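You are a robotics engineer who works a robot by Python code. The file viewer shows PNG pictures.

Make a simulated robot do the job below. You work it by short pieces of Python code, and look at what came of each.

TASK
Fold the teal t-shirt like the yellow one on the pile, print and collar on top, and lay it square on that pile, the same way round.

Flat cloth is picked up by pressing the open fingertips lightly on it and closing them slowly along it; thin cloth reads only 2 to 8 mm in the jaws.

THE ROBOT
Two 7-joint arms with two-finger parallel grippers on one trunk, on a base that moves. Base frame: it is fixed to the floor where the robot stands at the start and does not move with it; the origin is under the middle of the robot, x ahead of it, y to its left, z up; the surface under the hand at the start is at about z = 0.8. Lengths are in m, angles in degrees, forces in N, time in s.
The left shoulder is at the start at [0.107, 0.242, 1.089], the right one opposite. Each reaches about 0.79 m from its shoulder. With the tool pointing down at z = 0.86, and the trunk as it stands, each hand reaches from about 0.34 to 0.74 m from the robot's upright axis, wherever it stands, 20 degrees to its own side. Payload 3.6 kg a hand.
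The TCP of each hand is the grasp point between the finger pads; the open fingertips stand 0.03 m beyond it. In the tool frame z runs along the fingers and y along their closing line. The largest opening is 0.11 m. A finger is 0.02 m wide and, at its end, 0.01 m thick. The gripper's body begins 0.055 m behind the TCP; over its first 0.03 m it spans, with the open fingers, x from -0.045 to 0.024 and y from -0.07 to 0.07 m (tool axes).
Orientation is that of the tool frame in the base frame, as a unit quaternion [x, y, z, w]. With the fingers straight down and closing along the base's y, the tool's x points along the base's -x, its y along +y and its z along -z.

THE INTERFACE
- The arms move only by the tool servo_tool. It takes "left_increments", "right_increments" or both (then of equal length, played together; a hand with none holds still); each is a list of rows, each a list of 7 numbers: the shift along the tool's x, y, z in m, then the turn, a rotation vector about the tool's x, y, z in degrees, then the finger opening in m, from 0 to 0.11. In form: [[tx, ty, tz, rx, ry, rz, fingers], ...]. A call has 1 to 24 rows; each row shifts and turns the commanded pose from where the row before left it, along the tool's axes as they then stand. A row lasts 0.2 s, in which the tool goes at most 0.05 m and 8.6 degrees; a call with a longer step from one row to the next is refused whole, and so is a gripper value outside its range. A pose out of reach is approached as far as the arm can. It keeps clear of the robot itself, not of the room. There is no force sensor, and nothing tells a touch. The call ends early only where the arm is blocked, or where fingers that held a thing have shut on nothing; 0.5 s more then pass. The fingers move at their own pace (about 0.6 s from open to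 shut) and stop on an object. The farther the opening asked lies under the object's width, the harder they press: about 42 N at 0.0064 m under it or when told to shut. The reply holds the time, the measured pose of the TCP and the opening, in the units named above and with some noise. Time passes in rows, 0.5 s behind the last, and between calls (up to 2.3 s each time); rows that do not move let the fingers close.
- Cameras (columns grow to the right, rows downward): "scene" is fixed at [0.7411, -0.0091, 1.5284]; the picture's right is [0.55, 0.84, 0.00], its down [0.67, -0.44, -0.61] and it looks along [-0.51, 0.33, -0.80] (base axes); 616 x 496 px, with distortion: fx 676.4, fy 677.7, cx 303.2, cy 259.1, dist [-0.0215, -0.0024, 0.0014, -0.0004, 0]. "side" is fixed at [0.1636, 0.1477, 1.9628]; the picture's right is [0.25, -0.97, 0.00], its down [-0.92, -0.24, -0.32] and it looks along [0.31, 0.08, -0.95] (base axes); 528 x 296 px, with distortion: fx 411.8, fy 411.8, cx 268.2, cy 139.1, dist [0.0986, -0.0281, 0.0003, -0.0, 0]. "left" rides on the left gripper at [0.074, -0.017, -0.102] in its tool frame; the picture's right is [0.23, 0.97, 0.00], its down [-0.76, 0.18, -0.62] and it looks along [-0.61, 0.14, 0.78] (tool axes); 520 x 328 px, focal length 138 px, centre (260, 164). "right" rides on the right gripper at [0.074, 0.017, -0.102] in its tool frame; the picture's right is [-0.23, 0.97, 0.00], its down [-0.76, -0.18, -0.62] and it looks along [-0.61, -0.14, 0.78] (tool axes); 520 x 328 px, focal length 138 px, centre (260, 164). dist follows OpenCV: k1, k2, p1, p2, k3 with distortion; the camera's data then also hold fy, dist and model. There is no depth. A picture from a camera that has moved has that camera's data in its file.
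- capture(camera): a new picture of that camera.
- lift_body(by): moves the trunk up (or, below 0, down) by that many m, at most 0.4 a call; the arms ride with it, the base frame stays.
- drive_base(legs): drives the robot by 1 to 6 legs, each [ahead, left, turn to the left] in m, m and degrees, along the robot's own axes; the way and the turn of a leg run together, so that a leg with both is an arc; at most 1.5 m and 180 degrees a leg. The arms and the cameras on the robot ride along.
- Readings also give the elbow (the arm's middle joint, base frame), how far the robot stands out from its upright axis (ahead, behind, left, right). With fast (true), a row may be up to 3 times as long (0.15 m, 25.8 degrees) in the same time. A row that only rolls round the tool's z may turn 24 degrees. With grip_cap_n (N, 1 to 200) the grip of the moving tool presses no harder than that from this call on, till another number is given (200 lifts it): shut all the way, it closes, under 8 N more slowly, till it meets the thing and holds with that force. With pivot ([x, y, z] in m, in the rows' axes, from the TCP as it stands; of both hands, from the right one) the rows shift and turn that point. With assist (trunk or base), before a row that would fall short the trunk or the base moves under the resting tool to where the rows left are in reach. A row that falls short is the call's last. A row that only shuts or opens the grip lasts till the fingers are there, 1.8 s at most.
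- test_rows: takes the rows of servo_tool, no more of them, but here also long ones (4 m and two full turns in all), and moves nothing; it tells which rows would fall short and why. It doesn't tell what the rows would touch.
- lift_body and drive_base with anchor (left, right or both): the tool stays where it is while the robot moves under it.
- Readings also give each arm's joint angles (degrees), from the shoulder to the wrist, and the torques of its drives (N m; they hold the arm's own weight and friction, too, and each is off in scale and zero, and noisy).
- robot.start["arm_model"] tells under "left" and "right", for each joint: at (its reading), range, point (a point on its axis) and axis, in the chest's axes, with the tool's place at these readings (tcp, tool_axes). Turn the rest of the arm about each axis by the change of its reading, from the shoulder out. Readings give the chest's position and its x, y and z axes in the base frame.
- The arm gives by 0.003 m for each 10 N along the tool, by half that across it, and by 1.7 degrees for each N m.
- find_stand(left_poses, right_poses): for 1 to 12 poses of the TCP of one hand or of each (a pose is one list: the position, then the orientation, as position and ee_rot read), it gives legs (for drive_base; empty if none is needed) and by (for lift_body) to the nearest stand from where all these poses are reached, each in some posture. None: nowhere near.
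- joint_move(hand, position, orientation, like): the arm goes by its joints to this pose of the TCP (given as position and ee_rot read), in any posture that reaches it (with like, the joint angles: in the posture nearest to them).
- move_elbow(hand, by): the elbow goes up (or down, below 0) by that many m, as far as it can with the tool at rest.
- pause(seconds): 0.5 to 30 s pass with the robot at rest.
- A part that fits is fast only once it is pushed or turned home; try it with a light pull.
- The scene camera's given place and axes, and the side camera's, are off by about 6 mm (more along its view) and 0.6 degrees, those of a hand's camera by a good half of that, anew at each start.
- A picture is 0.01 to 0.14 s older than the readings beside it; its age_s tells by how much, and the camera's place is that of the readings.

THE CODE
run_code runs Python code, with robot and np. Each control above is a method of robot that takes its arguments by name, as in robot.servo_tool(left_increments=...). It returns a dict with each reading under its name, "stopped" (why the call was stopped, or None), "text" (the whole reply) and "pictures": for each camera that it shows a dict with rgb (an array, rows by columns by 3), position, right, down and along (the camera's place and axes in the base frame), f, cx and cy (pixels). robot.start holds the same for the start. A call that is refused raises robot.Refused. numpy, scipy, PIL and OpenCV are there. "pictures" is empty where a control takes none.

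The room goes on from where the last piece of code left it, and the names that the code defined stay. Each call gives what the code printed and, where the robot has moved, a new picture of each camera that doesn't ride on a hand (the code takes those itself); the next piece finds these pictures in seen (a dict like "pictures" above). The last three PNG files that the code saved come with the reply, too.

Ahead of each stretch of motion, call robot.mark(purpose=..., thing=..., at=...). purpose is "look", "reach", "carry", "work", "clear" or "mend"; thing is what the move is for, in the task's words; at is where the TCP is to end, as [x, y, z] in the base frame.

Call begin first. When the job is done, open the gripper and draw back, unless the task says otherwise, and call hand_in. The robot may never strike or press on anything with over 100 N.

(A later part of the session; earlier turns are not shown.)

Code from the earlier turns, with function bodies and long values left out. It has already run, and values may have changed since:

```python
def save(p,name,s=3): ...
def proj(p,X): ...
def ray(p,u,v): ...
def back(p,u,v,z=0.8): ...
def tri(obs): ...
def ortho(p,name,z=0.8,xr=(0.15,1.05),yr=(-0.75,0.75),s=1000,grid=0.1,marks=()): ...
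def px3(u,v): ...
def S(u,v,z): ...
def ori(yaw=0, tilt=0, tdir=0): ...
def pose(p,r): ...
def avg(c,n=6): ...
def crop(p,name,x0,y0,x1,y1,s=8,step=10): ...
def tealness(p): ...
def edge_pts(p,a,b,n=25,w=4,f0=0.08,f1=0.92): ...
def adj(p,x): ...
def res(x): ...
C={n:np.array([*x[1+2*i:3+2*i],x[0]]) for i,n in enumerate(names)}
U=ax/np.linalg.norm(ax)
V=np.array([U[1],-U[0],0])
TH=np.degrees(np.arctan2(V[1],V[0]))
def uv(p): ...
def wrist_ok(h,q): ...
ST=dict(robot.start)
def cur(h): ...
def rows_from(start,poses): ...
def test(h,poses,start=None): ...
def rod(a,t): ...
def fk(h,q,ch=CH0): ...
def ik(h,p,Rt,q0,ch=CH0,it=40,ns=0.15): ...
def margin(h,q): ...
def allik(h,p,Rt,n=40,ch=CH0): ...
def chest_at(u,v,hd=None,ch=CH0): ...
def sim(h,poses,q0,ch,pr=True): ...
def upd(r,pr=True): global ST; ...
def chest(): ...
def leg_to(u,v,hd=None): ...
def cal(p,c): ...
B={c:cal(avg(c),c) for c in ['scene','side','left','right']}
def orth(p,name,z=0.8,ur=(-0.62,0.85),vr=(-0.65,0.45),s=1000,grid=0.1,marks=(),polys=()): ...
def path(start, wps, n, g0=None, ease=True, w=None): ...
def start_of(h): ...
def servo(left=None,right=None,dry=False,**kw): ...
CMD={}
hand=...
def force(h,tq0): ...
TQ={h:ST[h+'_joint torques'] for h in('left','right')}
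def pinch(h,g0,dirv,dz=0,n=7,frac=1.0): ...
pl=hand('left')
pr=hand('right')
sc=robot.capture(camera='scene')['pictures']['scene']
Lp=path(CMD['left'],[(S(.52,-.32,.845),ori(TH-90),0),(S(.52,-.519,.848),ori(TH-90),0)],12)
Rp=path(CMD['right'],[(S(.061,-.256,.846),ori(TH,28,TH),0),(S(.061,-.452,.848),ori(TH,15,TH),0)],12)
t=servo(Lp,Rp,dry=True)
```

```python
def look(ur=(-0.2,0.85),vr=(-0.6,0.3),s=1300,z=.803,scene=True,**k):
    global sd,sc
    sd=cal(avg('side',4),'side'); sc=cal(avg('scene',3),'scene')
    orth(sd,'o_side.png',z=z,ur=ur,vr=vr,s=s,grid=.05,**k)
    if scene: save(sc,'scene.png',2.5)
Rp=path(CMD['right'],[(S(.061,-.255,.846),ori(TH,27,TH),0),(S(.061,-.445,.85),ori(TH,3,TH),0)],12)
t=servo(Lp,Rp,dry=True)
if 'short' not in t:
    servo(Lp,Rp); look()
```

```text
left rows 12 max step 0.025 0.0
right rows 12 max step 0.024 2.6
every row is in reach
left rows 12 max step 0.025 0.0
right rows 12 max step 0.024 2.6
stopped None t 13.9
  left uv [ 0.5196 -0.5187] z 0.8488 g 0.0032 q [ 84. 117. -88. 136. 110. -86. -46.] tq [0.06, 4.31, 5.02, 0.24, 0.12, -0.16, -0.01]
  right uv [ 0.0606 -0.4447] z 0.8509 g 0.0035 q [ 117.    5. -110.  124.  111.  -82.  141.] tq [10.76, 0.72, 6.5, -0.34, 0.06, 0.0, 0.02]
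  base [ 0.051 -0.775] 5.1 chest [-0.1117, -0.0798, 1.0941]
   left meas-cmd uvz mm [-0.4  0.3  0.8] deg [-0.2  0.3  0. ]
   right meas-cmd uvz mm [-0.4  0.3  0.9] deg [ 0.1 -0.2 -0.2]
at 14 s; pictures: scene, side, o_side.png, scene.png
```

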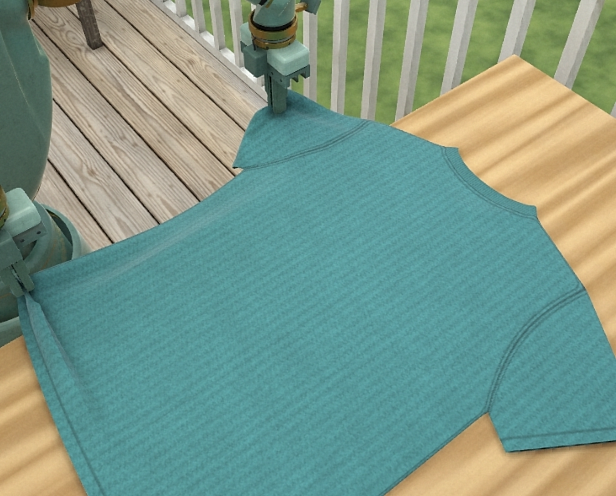

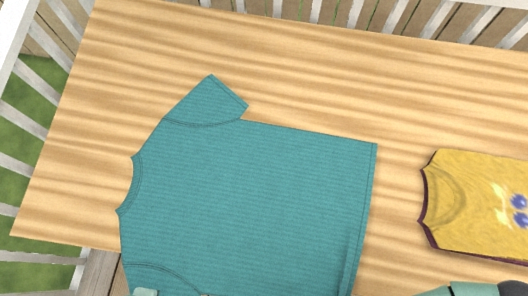

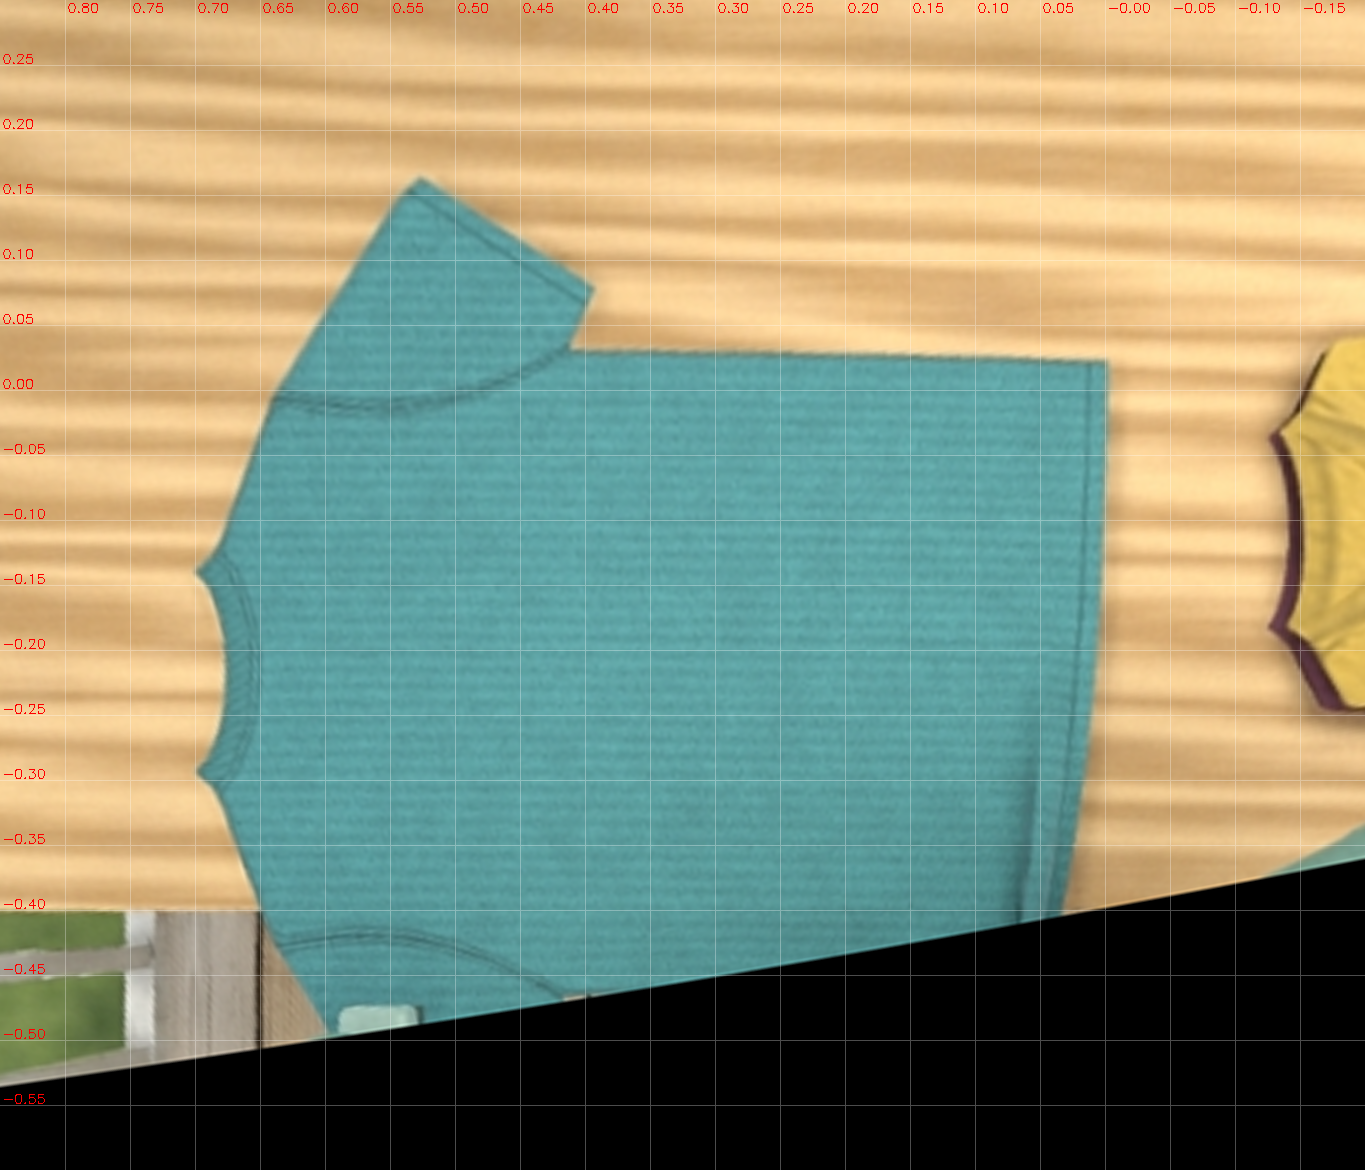

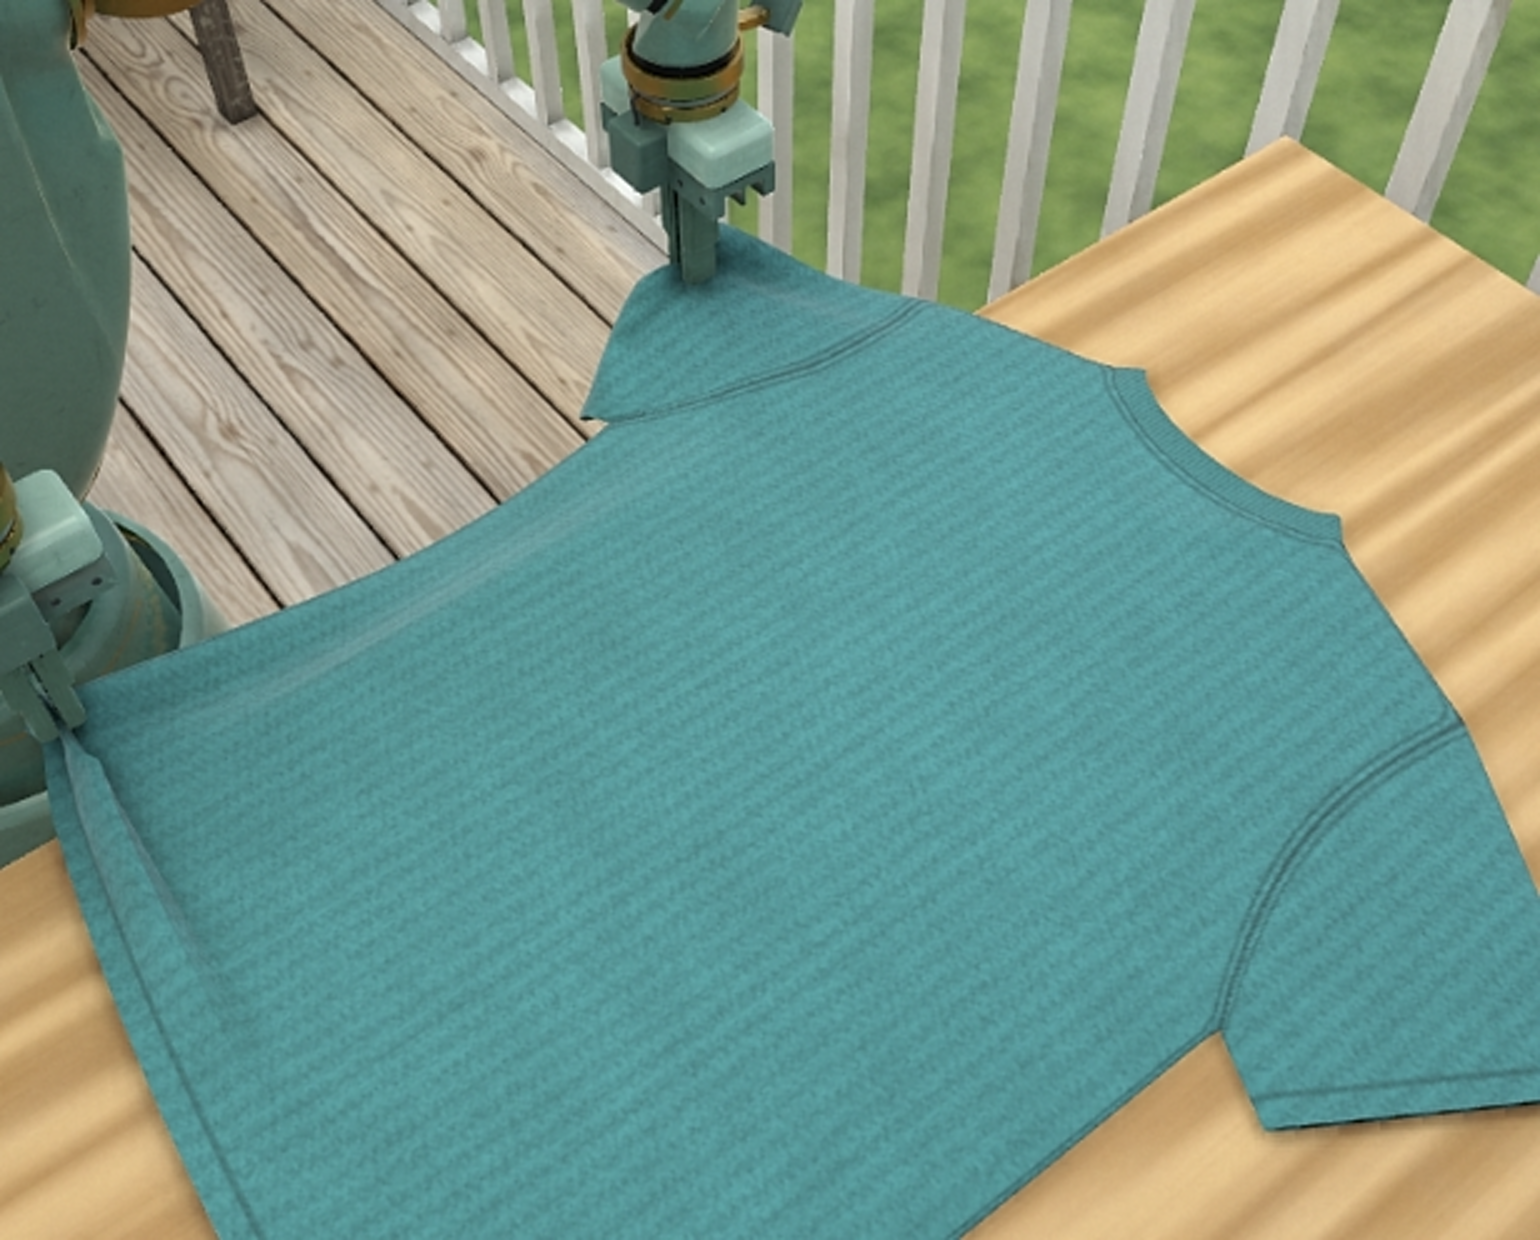

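```python
def tipto(p,r): return np.array(p)-r.apply([0,0,.03])
def arc(u0,u1,vc,r0,r1,h,z0,z1,t0,t1,yaw,n,tp=1.0,phi0=0):
    k=np.arange(n)+.5; vel=np.minimum(1,np.minimum(k+.5,n-k+.5)/2.6); t=np.cumsum(vel)/vel.sum(); out=[]
    for a in t:
        ph=np.pi*a; v=vc-np.cos(ph)*(r0+(r1-r0)*a); z=z0+(z1-z0)*a+h*np.sin(ph)
        r=ori(yaw,t0+(t1-t0)*a**tp,TH); out.append((tipto(S(u0+(u1-u0)*a,v,z),r),r,0))
    return out
Lp=arc(.52,.52,-.355,.164,.135,.12,.818,.825,0,-15,TH-90,16,tp=1.5)
for tl in (-40,-35,-30,-25):
    Rp=arc(.061,.058,-.362,.081,.065,.055,.82,.826,3,tl,TH,16)
    t=servo(Lp,Rp,dry=True)
    if 'short' not in t: break
print(tl)
if 'short' not in t:
    robot.mark(purpose='work',thing='teal t-shirt: fold the near side in',at=list(map(float,Lp[-1][0])))
    servo(Lp,Rp); look(); pr=hand('right')
```

```text
left rows 16 max step 0.034 1.5
right rows 16 max step 0.018 3.0
every row is in reach
-40
left rows 16 max step 0.034 1.5
right rows 16 max step 0.018 3.0
stopped None t 18.3
  left uv [ 0.5204 -0.2124] z 0.8536 g 0.0032 q [  86.   48.  -64.   54.  126. -138.  -35.] tq [17.56, 4.17, 4.46, 2.09, 0.06, -0.25, 0.0]
  right uv [ 0.0584 -0.277 ] z 0.8491 g 0.0035 q [  88.   -5.  -75.   44.  163. -153.  119.] tq [16.06, -0.99, 4.28, 2.48, 0.25, 0.25, -0.01]
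  base [ 0.051 -0.775] 5.1 chest [-0.1118, -0.0797, 1.0944]
   left meas-cmd uvz mm [ 0.4 -0.2 -0.4] deg [ 0.   0.  -0.3]
   right meas-cmd uvz mm [0.4 0.7 0.1] deg [ 0.1 -0.4 -0.3]
at 19 s; pictures: scene, side, o_side.png, scene.png, right.png
```

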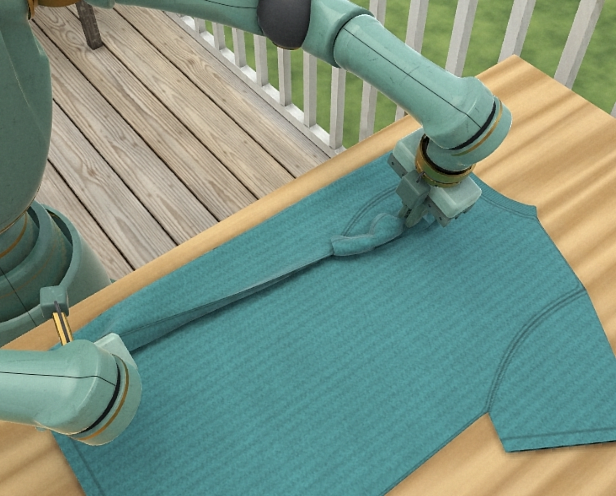

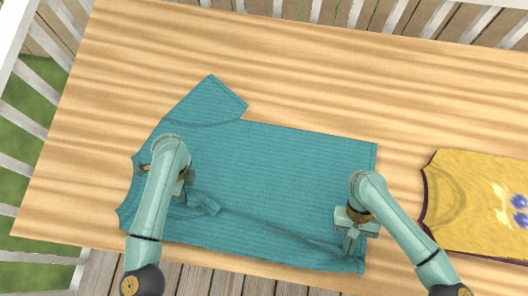

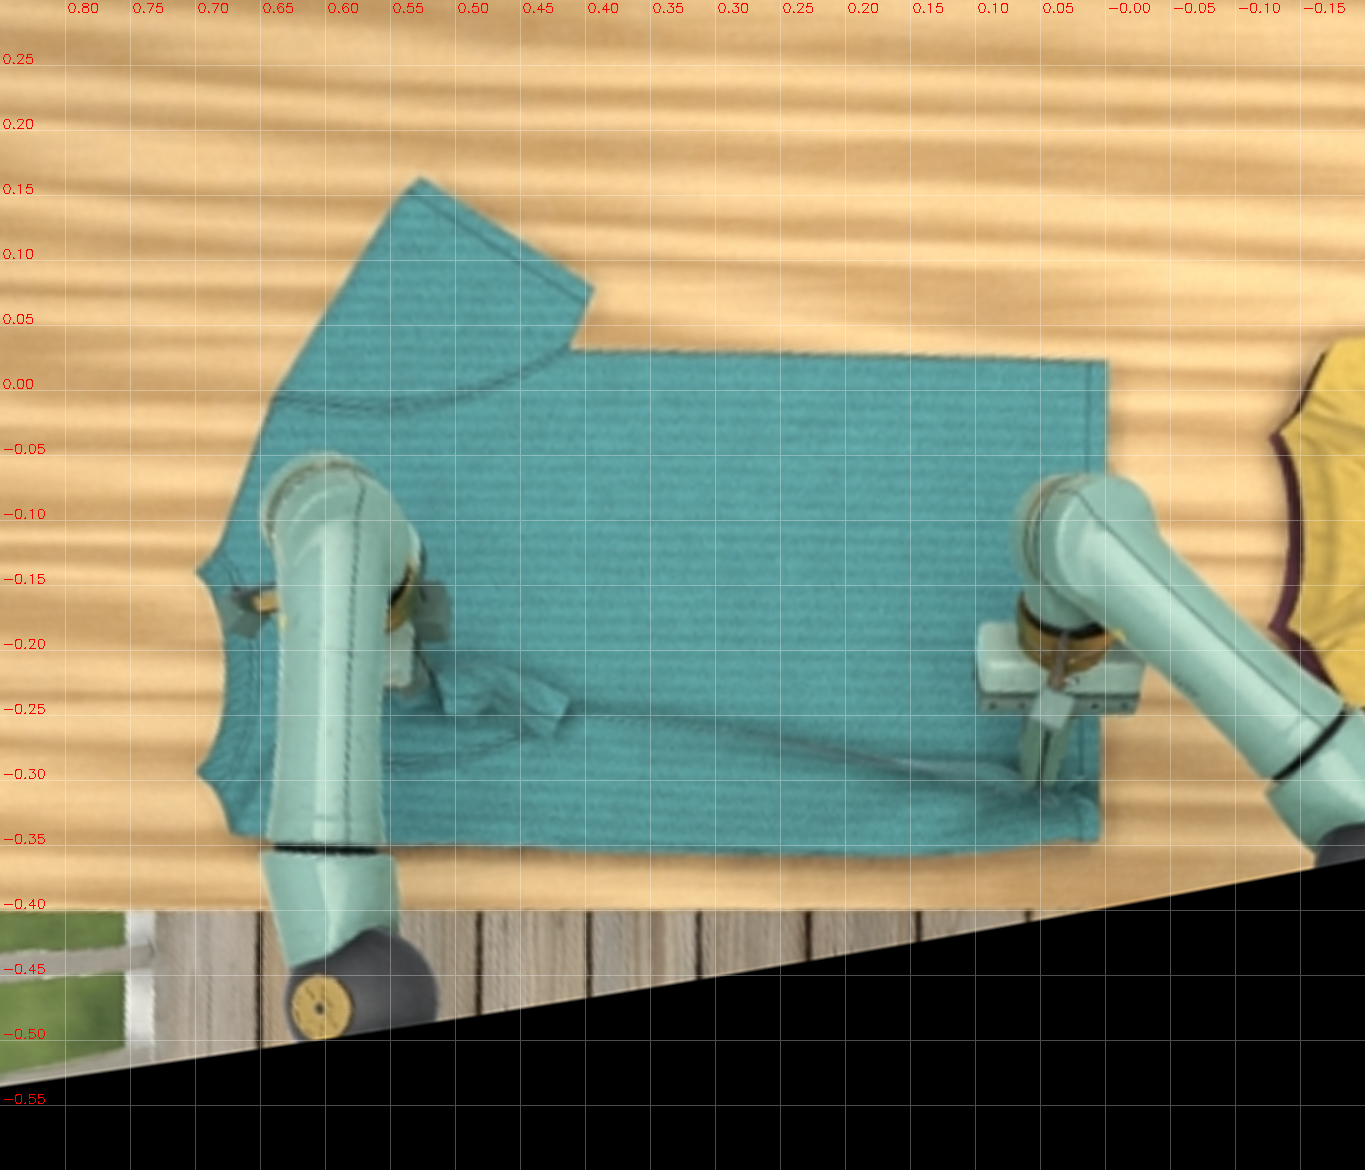

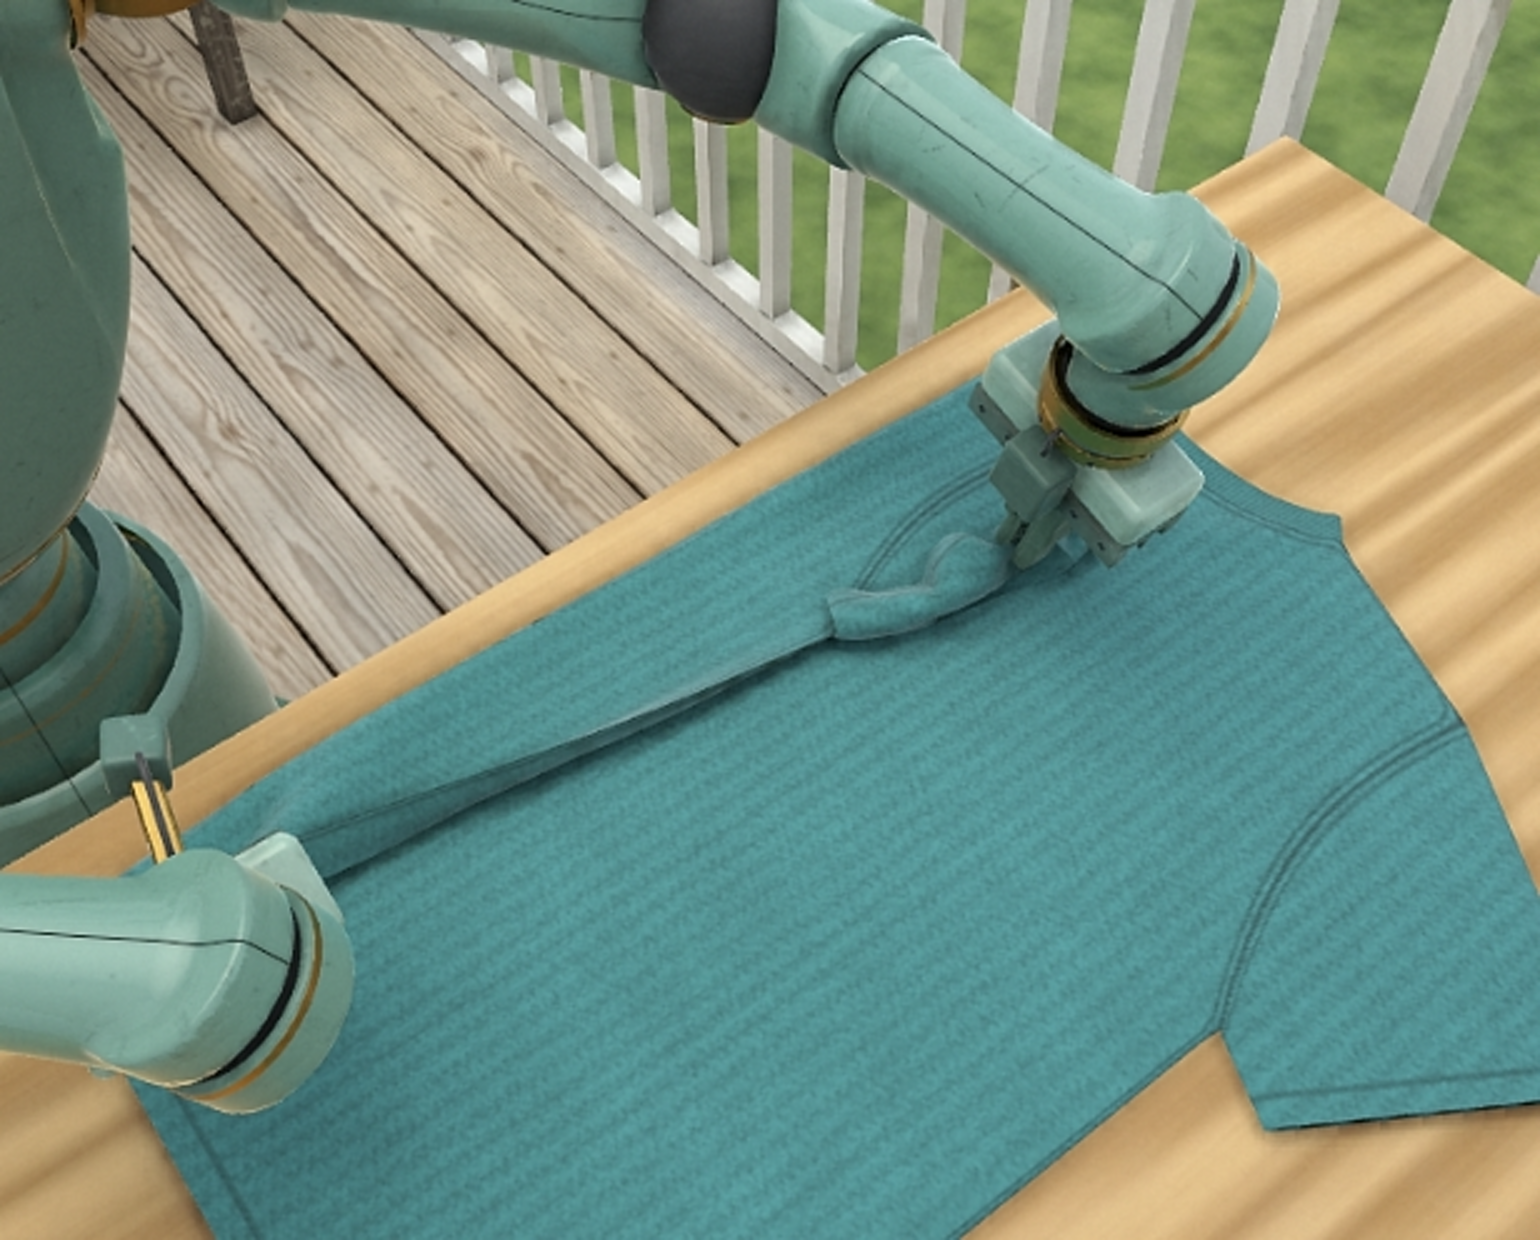

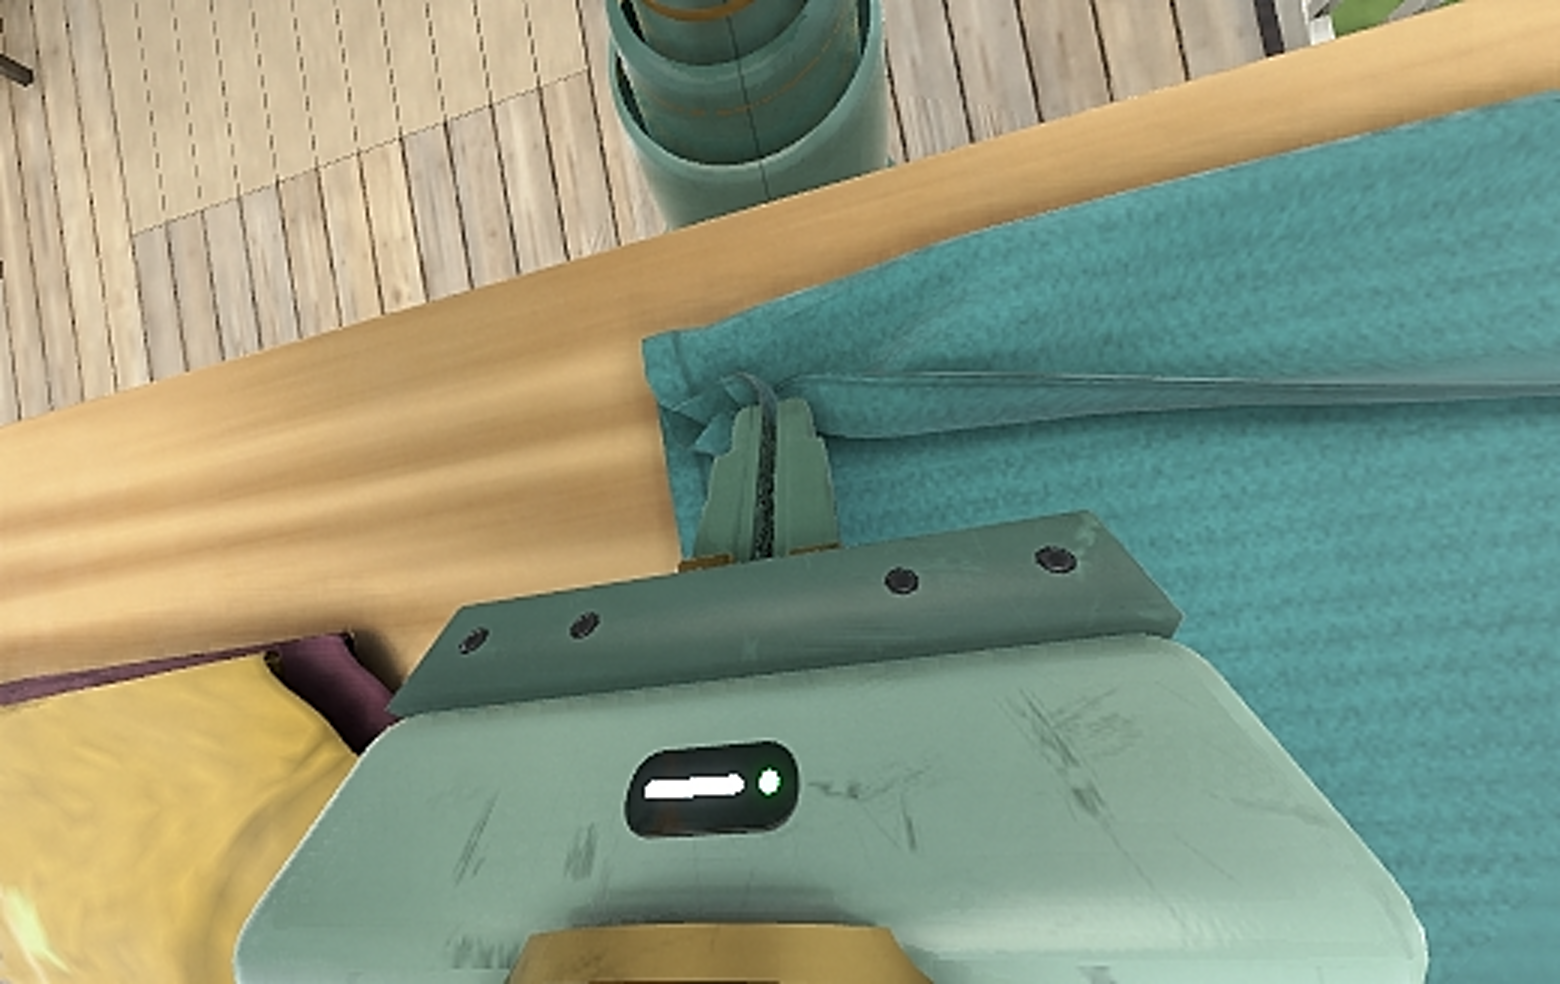

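```python
robot.mark(purpose='clear',thing='teal t-shirt, near side',at=list(map(float,S(.52,-.15,.92))))
pL,rL=CMD['left'];pR,rR=CMD['right']
Lp=[(pL-0.002*V,rL,.012),(pL+0.004*V,rL,.026)]
Lp+=path((Lp[-1][0],rL),[(S(.515,-.155,.85),ori(TH-90,-4,TH),.03),(S(.515,-.15,.92),ori(TH-90,0,TH),.05)],8,g0=.026)
Rp=[(pR-.004*V,rR,.018),(pR-.004*V,rR,.04)]
Rp+=path((Rp[-1][0],rR),[(S(.055,-.255,.875),ori(TH,-30,TH),.045),(S(.05,-.22,.93),ori(TH,-5,TH),.05)],8,g0=.04)
t=servo(Lp,Rp,dry=True)
if 'short' not in t:
    servo(Lp,Rp); look(); pl=hand('left')
```

```text
left rows 10 max step 0.023 4.0
right rows 10 max step 0.018 5.5
every row is in reach
left rows 10 max step 0.023 4.0
right rows 10 max step 0.018 5.5
stopped None t 21.1
  left uv [ 0.5151 -0.1498] z 0.9197 g 0.0512 q [  93.   43.  -58.   49.  114. -129.  -43.] tq [17.68, 2.56, 4.22, 2.53, 0.03, -0.03, -0.04]
  right uv [ 0.0498 -0.2196] z 0.9307 g 0.0493 q [  94.    4.  -68.   69.  131. -139.  117.] tq [15.88, -0.57, 5.97, 1.73, 0.12, 0.01, 0.04]
  base [ 0.051 -0.775] 5.1 chest [-0.1116, -0.0796, 1.0941]
   left meas-cmd uvz mm [ 0.1  0.2 -0.3] deg [0.1 0.3 0. ]
   right meas-cmd uvz mm [-0.2  0.4  0.7] deg [0.2 0.2 0. ]
at 21 s; pictures: scene, side, o_side.png, scene.png, left.png
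```

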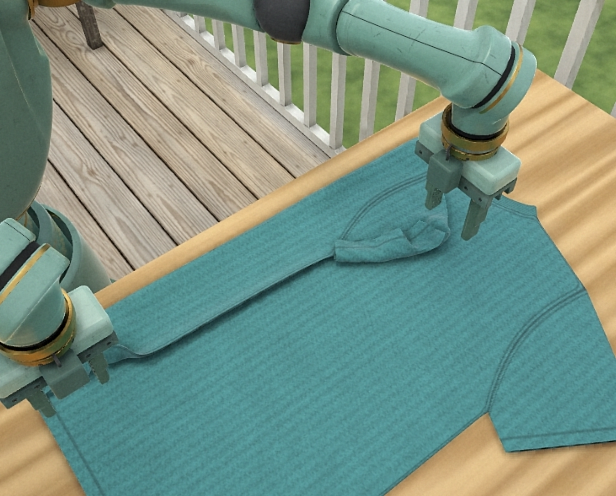

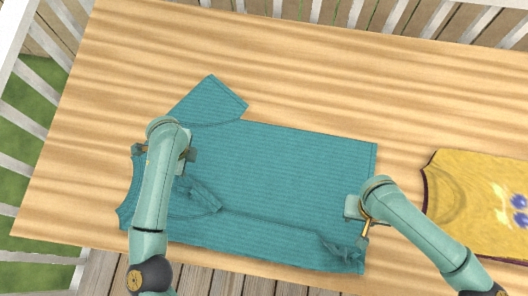

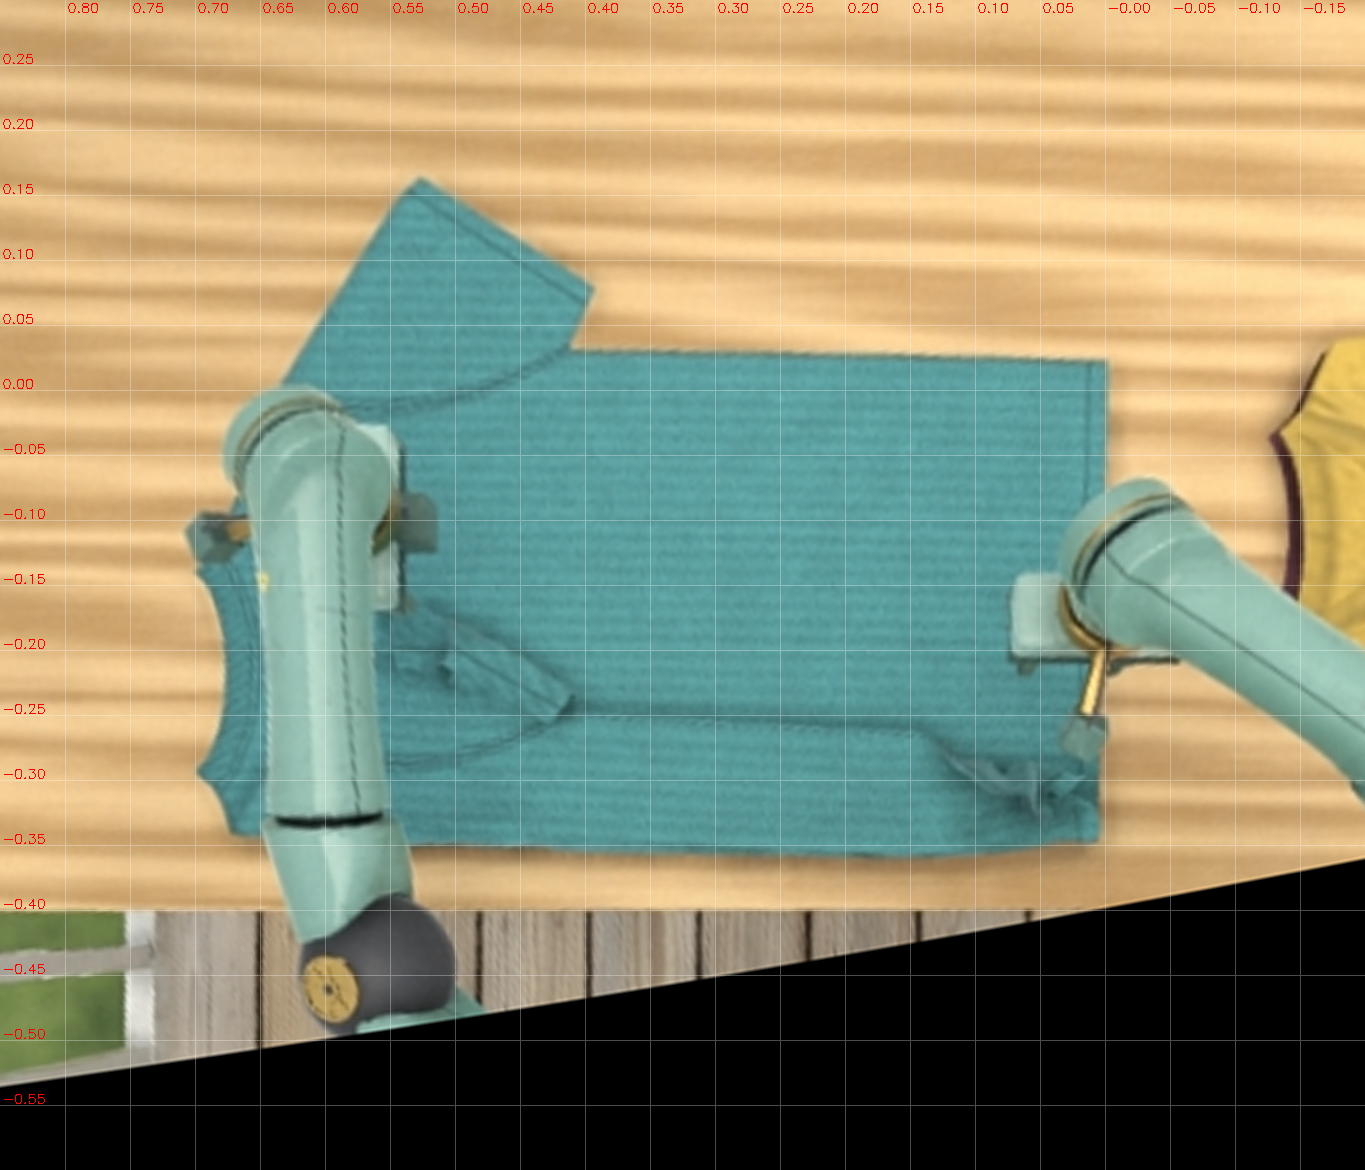

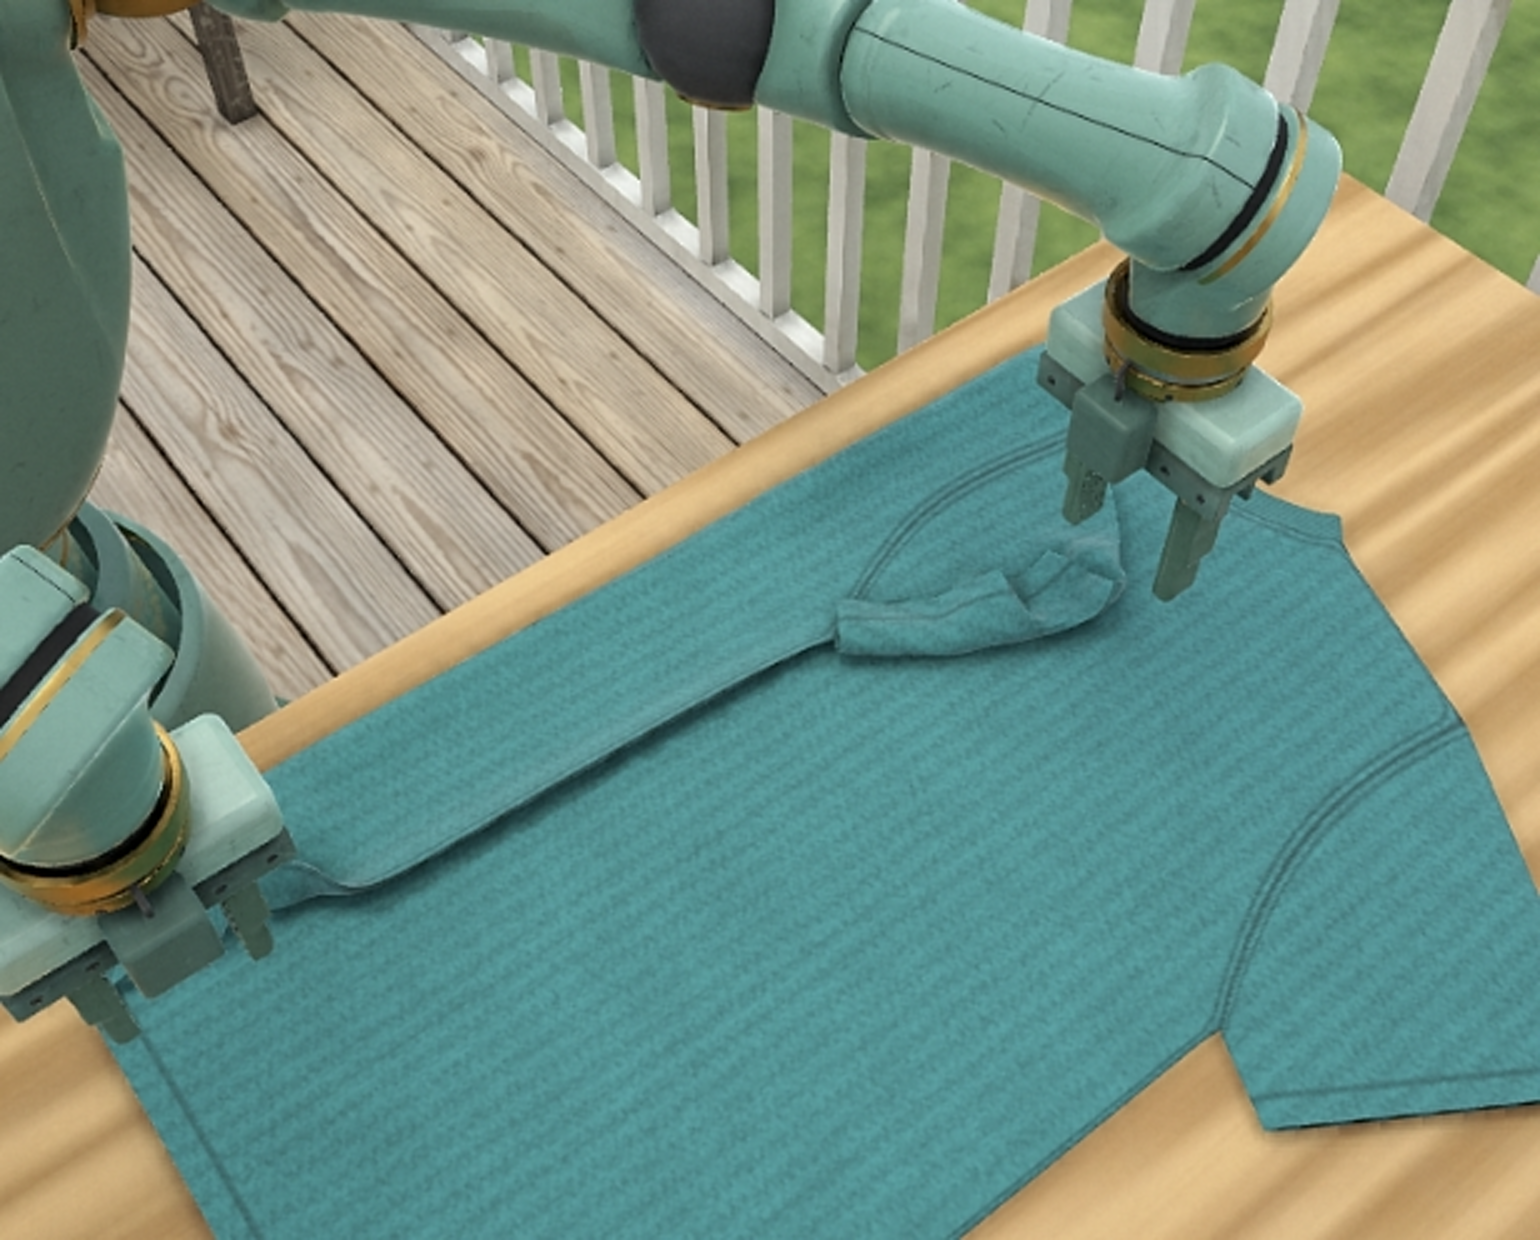

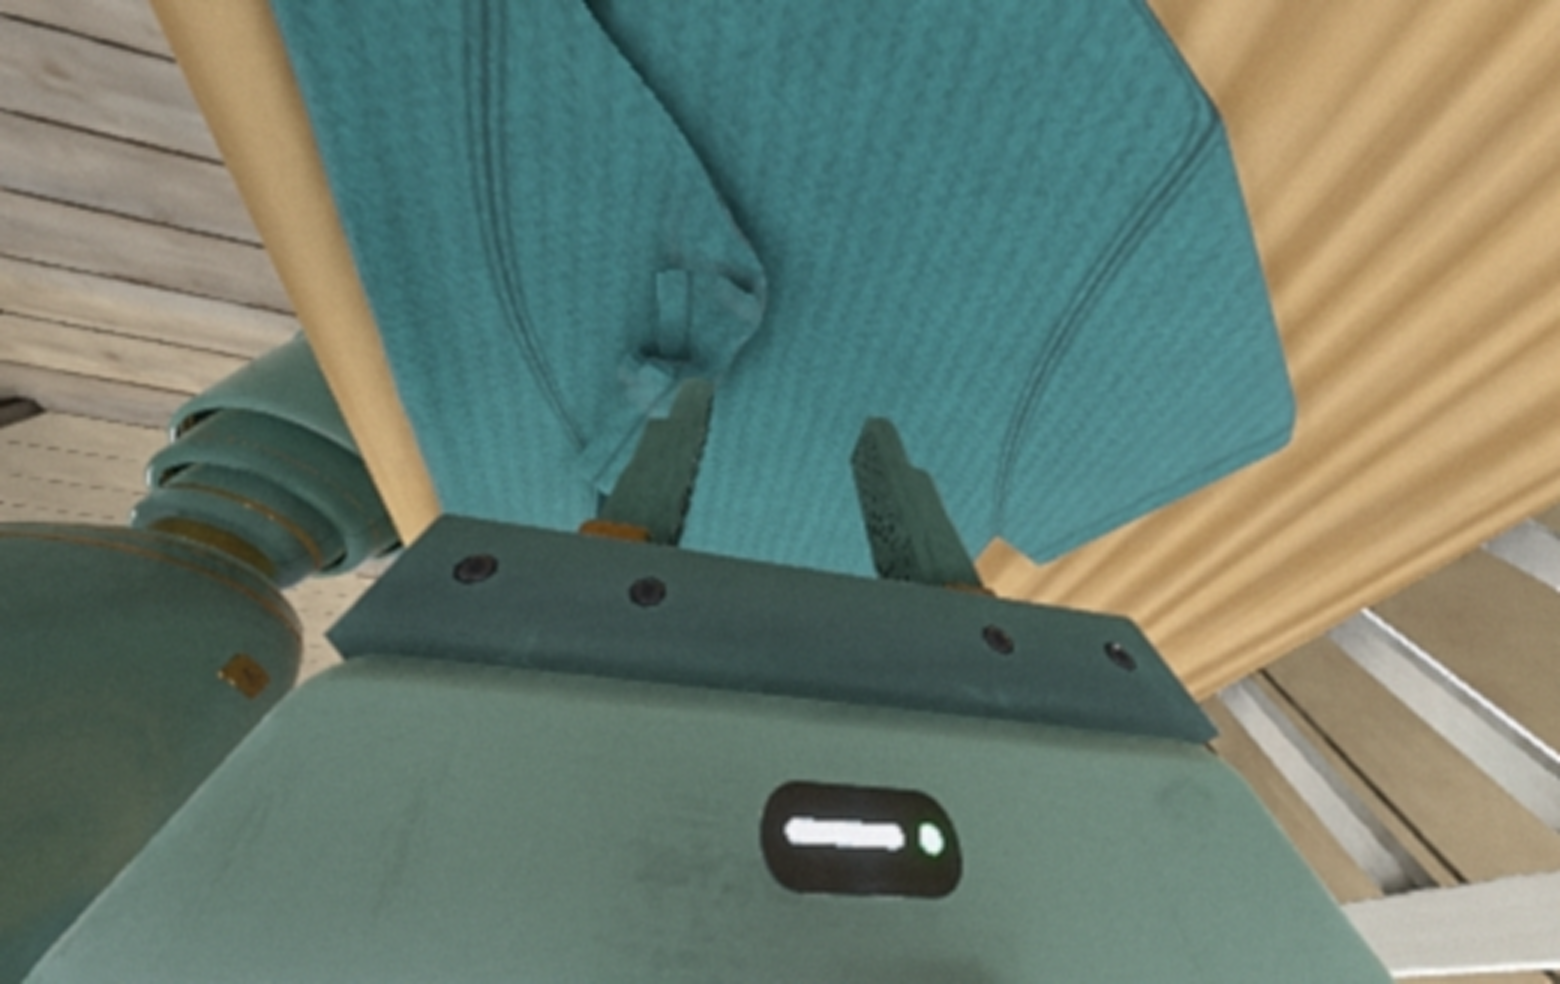

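```python
pr=avg('right',4); crop(pr,'c1.png',150,20,400,180,6,step=20); crop(sd,'c2.png',300,200,400,290,12); crop(sc,'c3.png',310,170,480,290,8)
```

```text
at 21 s; pictures: c1.png, c2.png, c3.png
```

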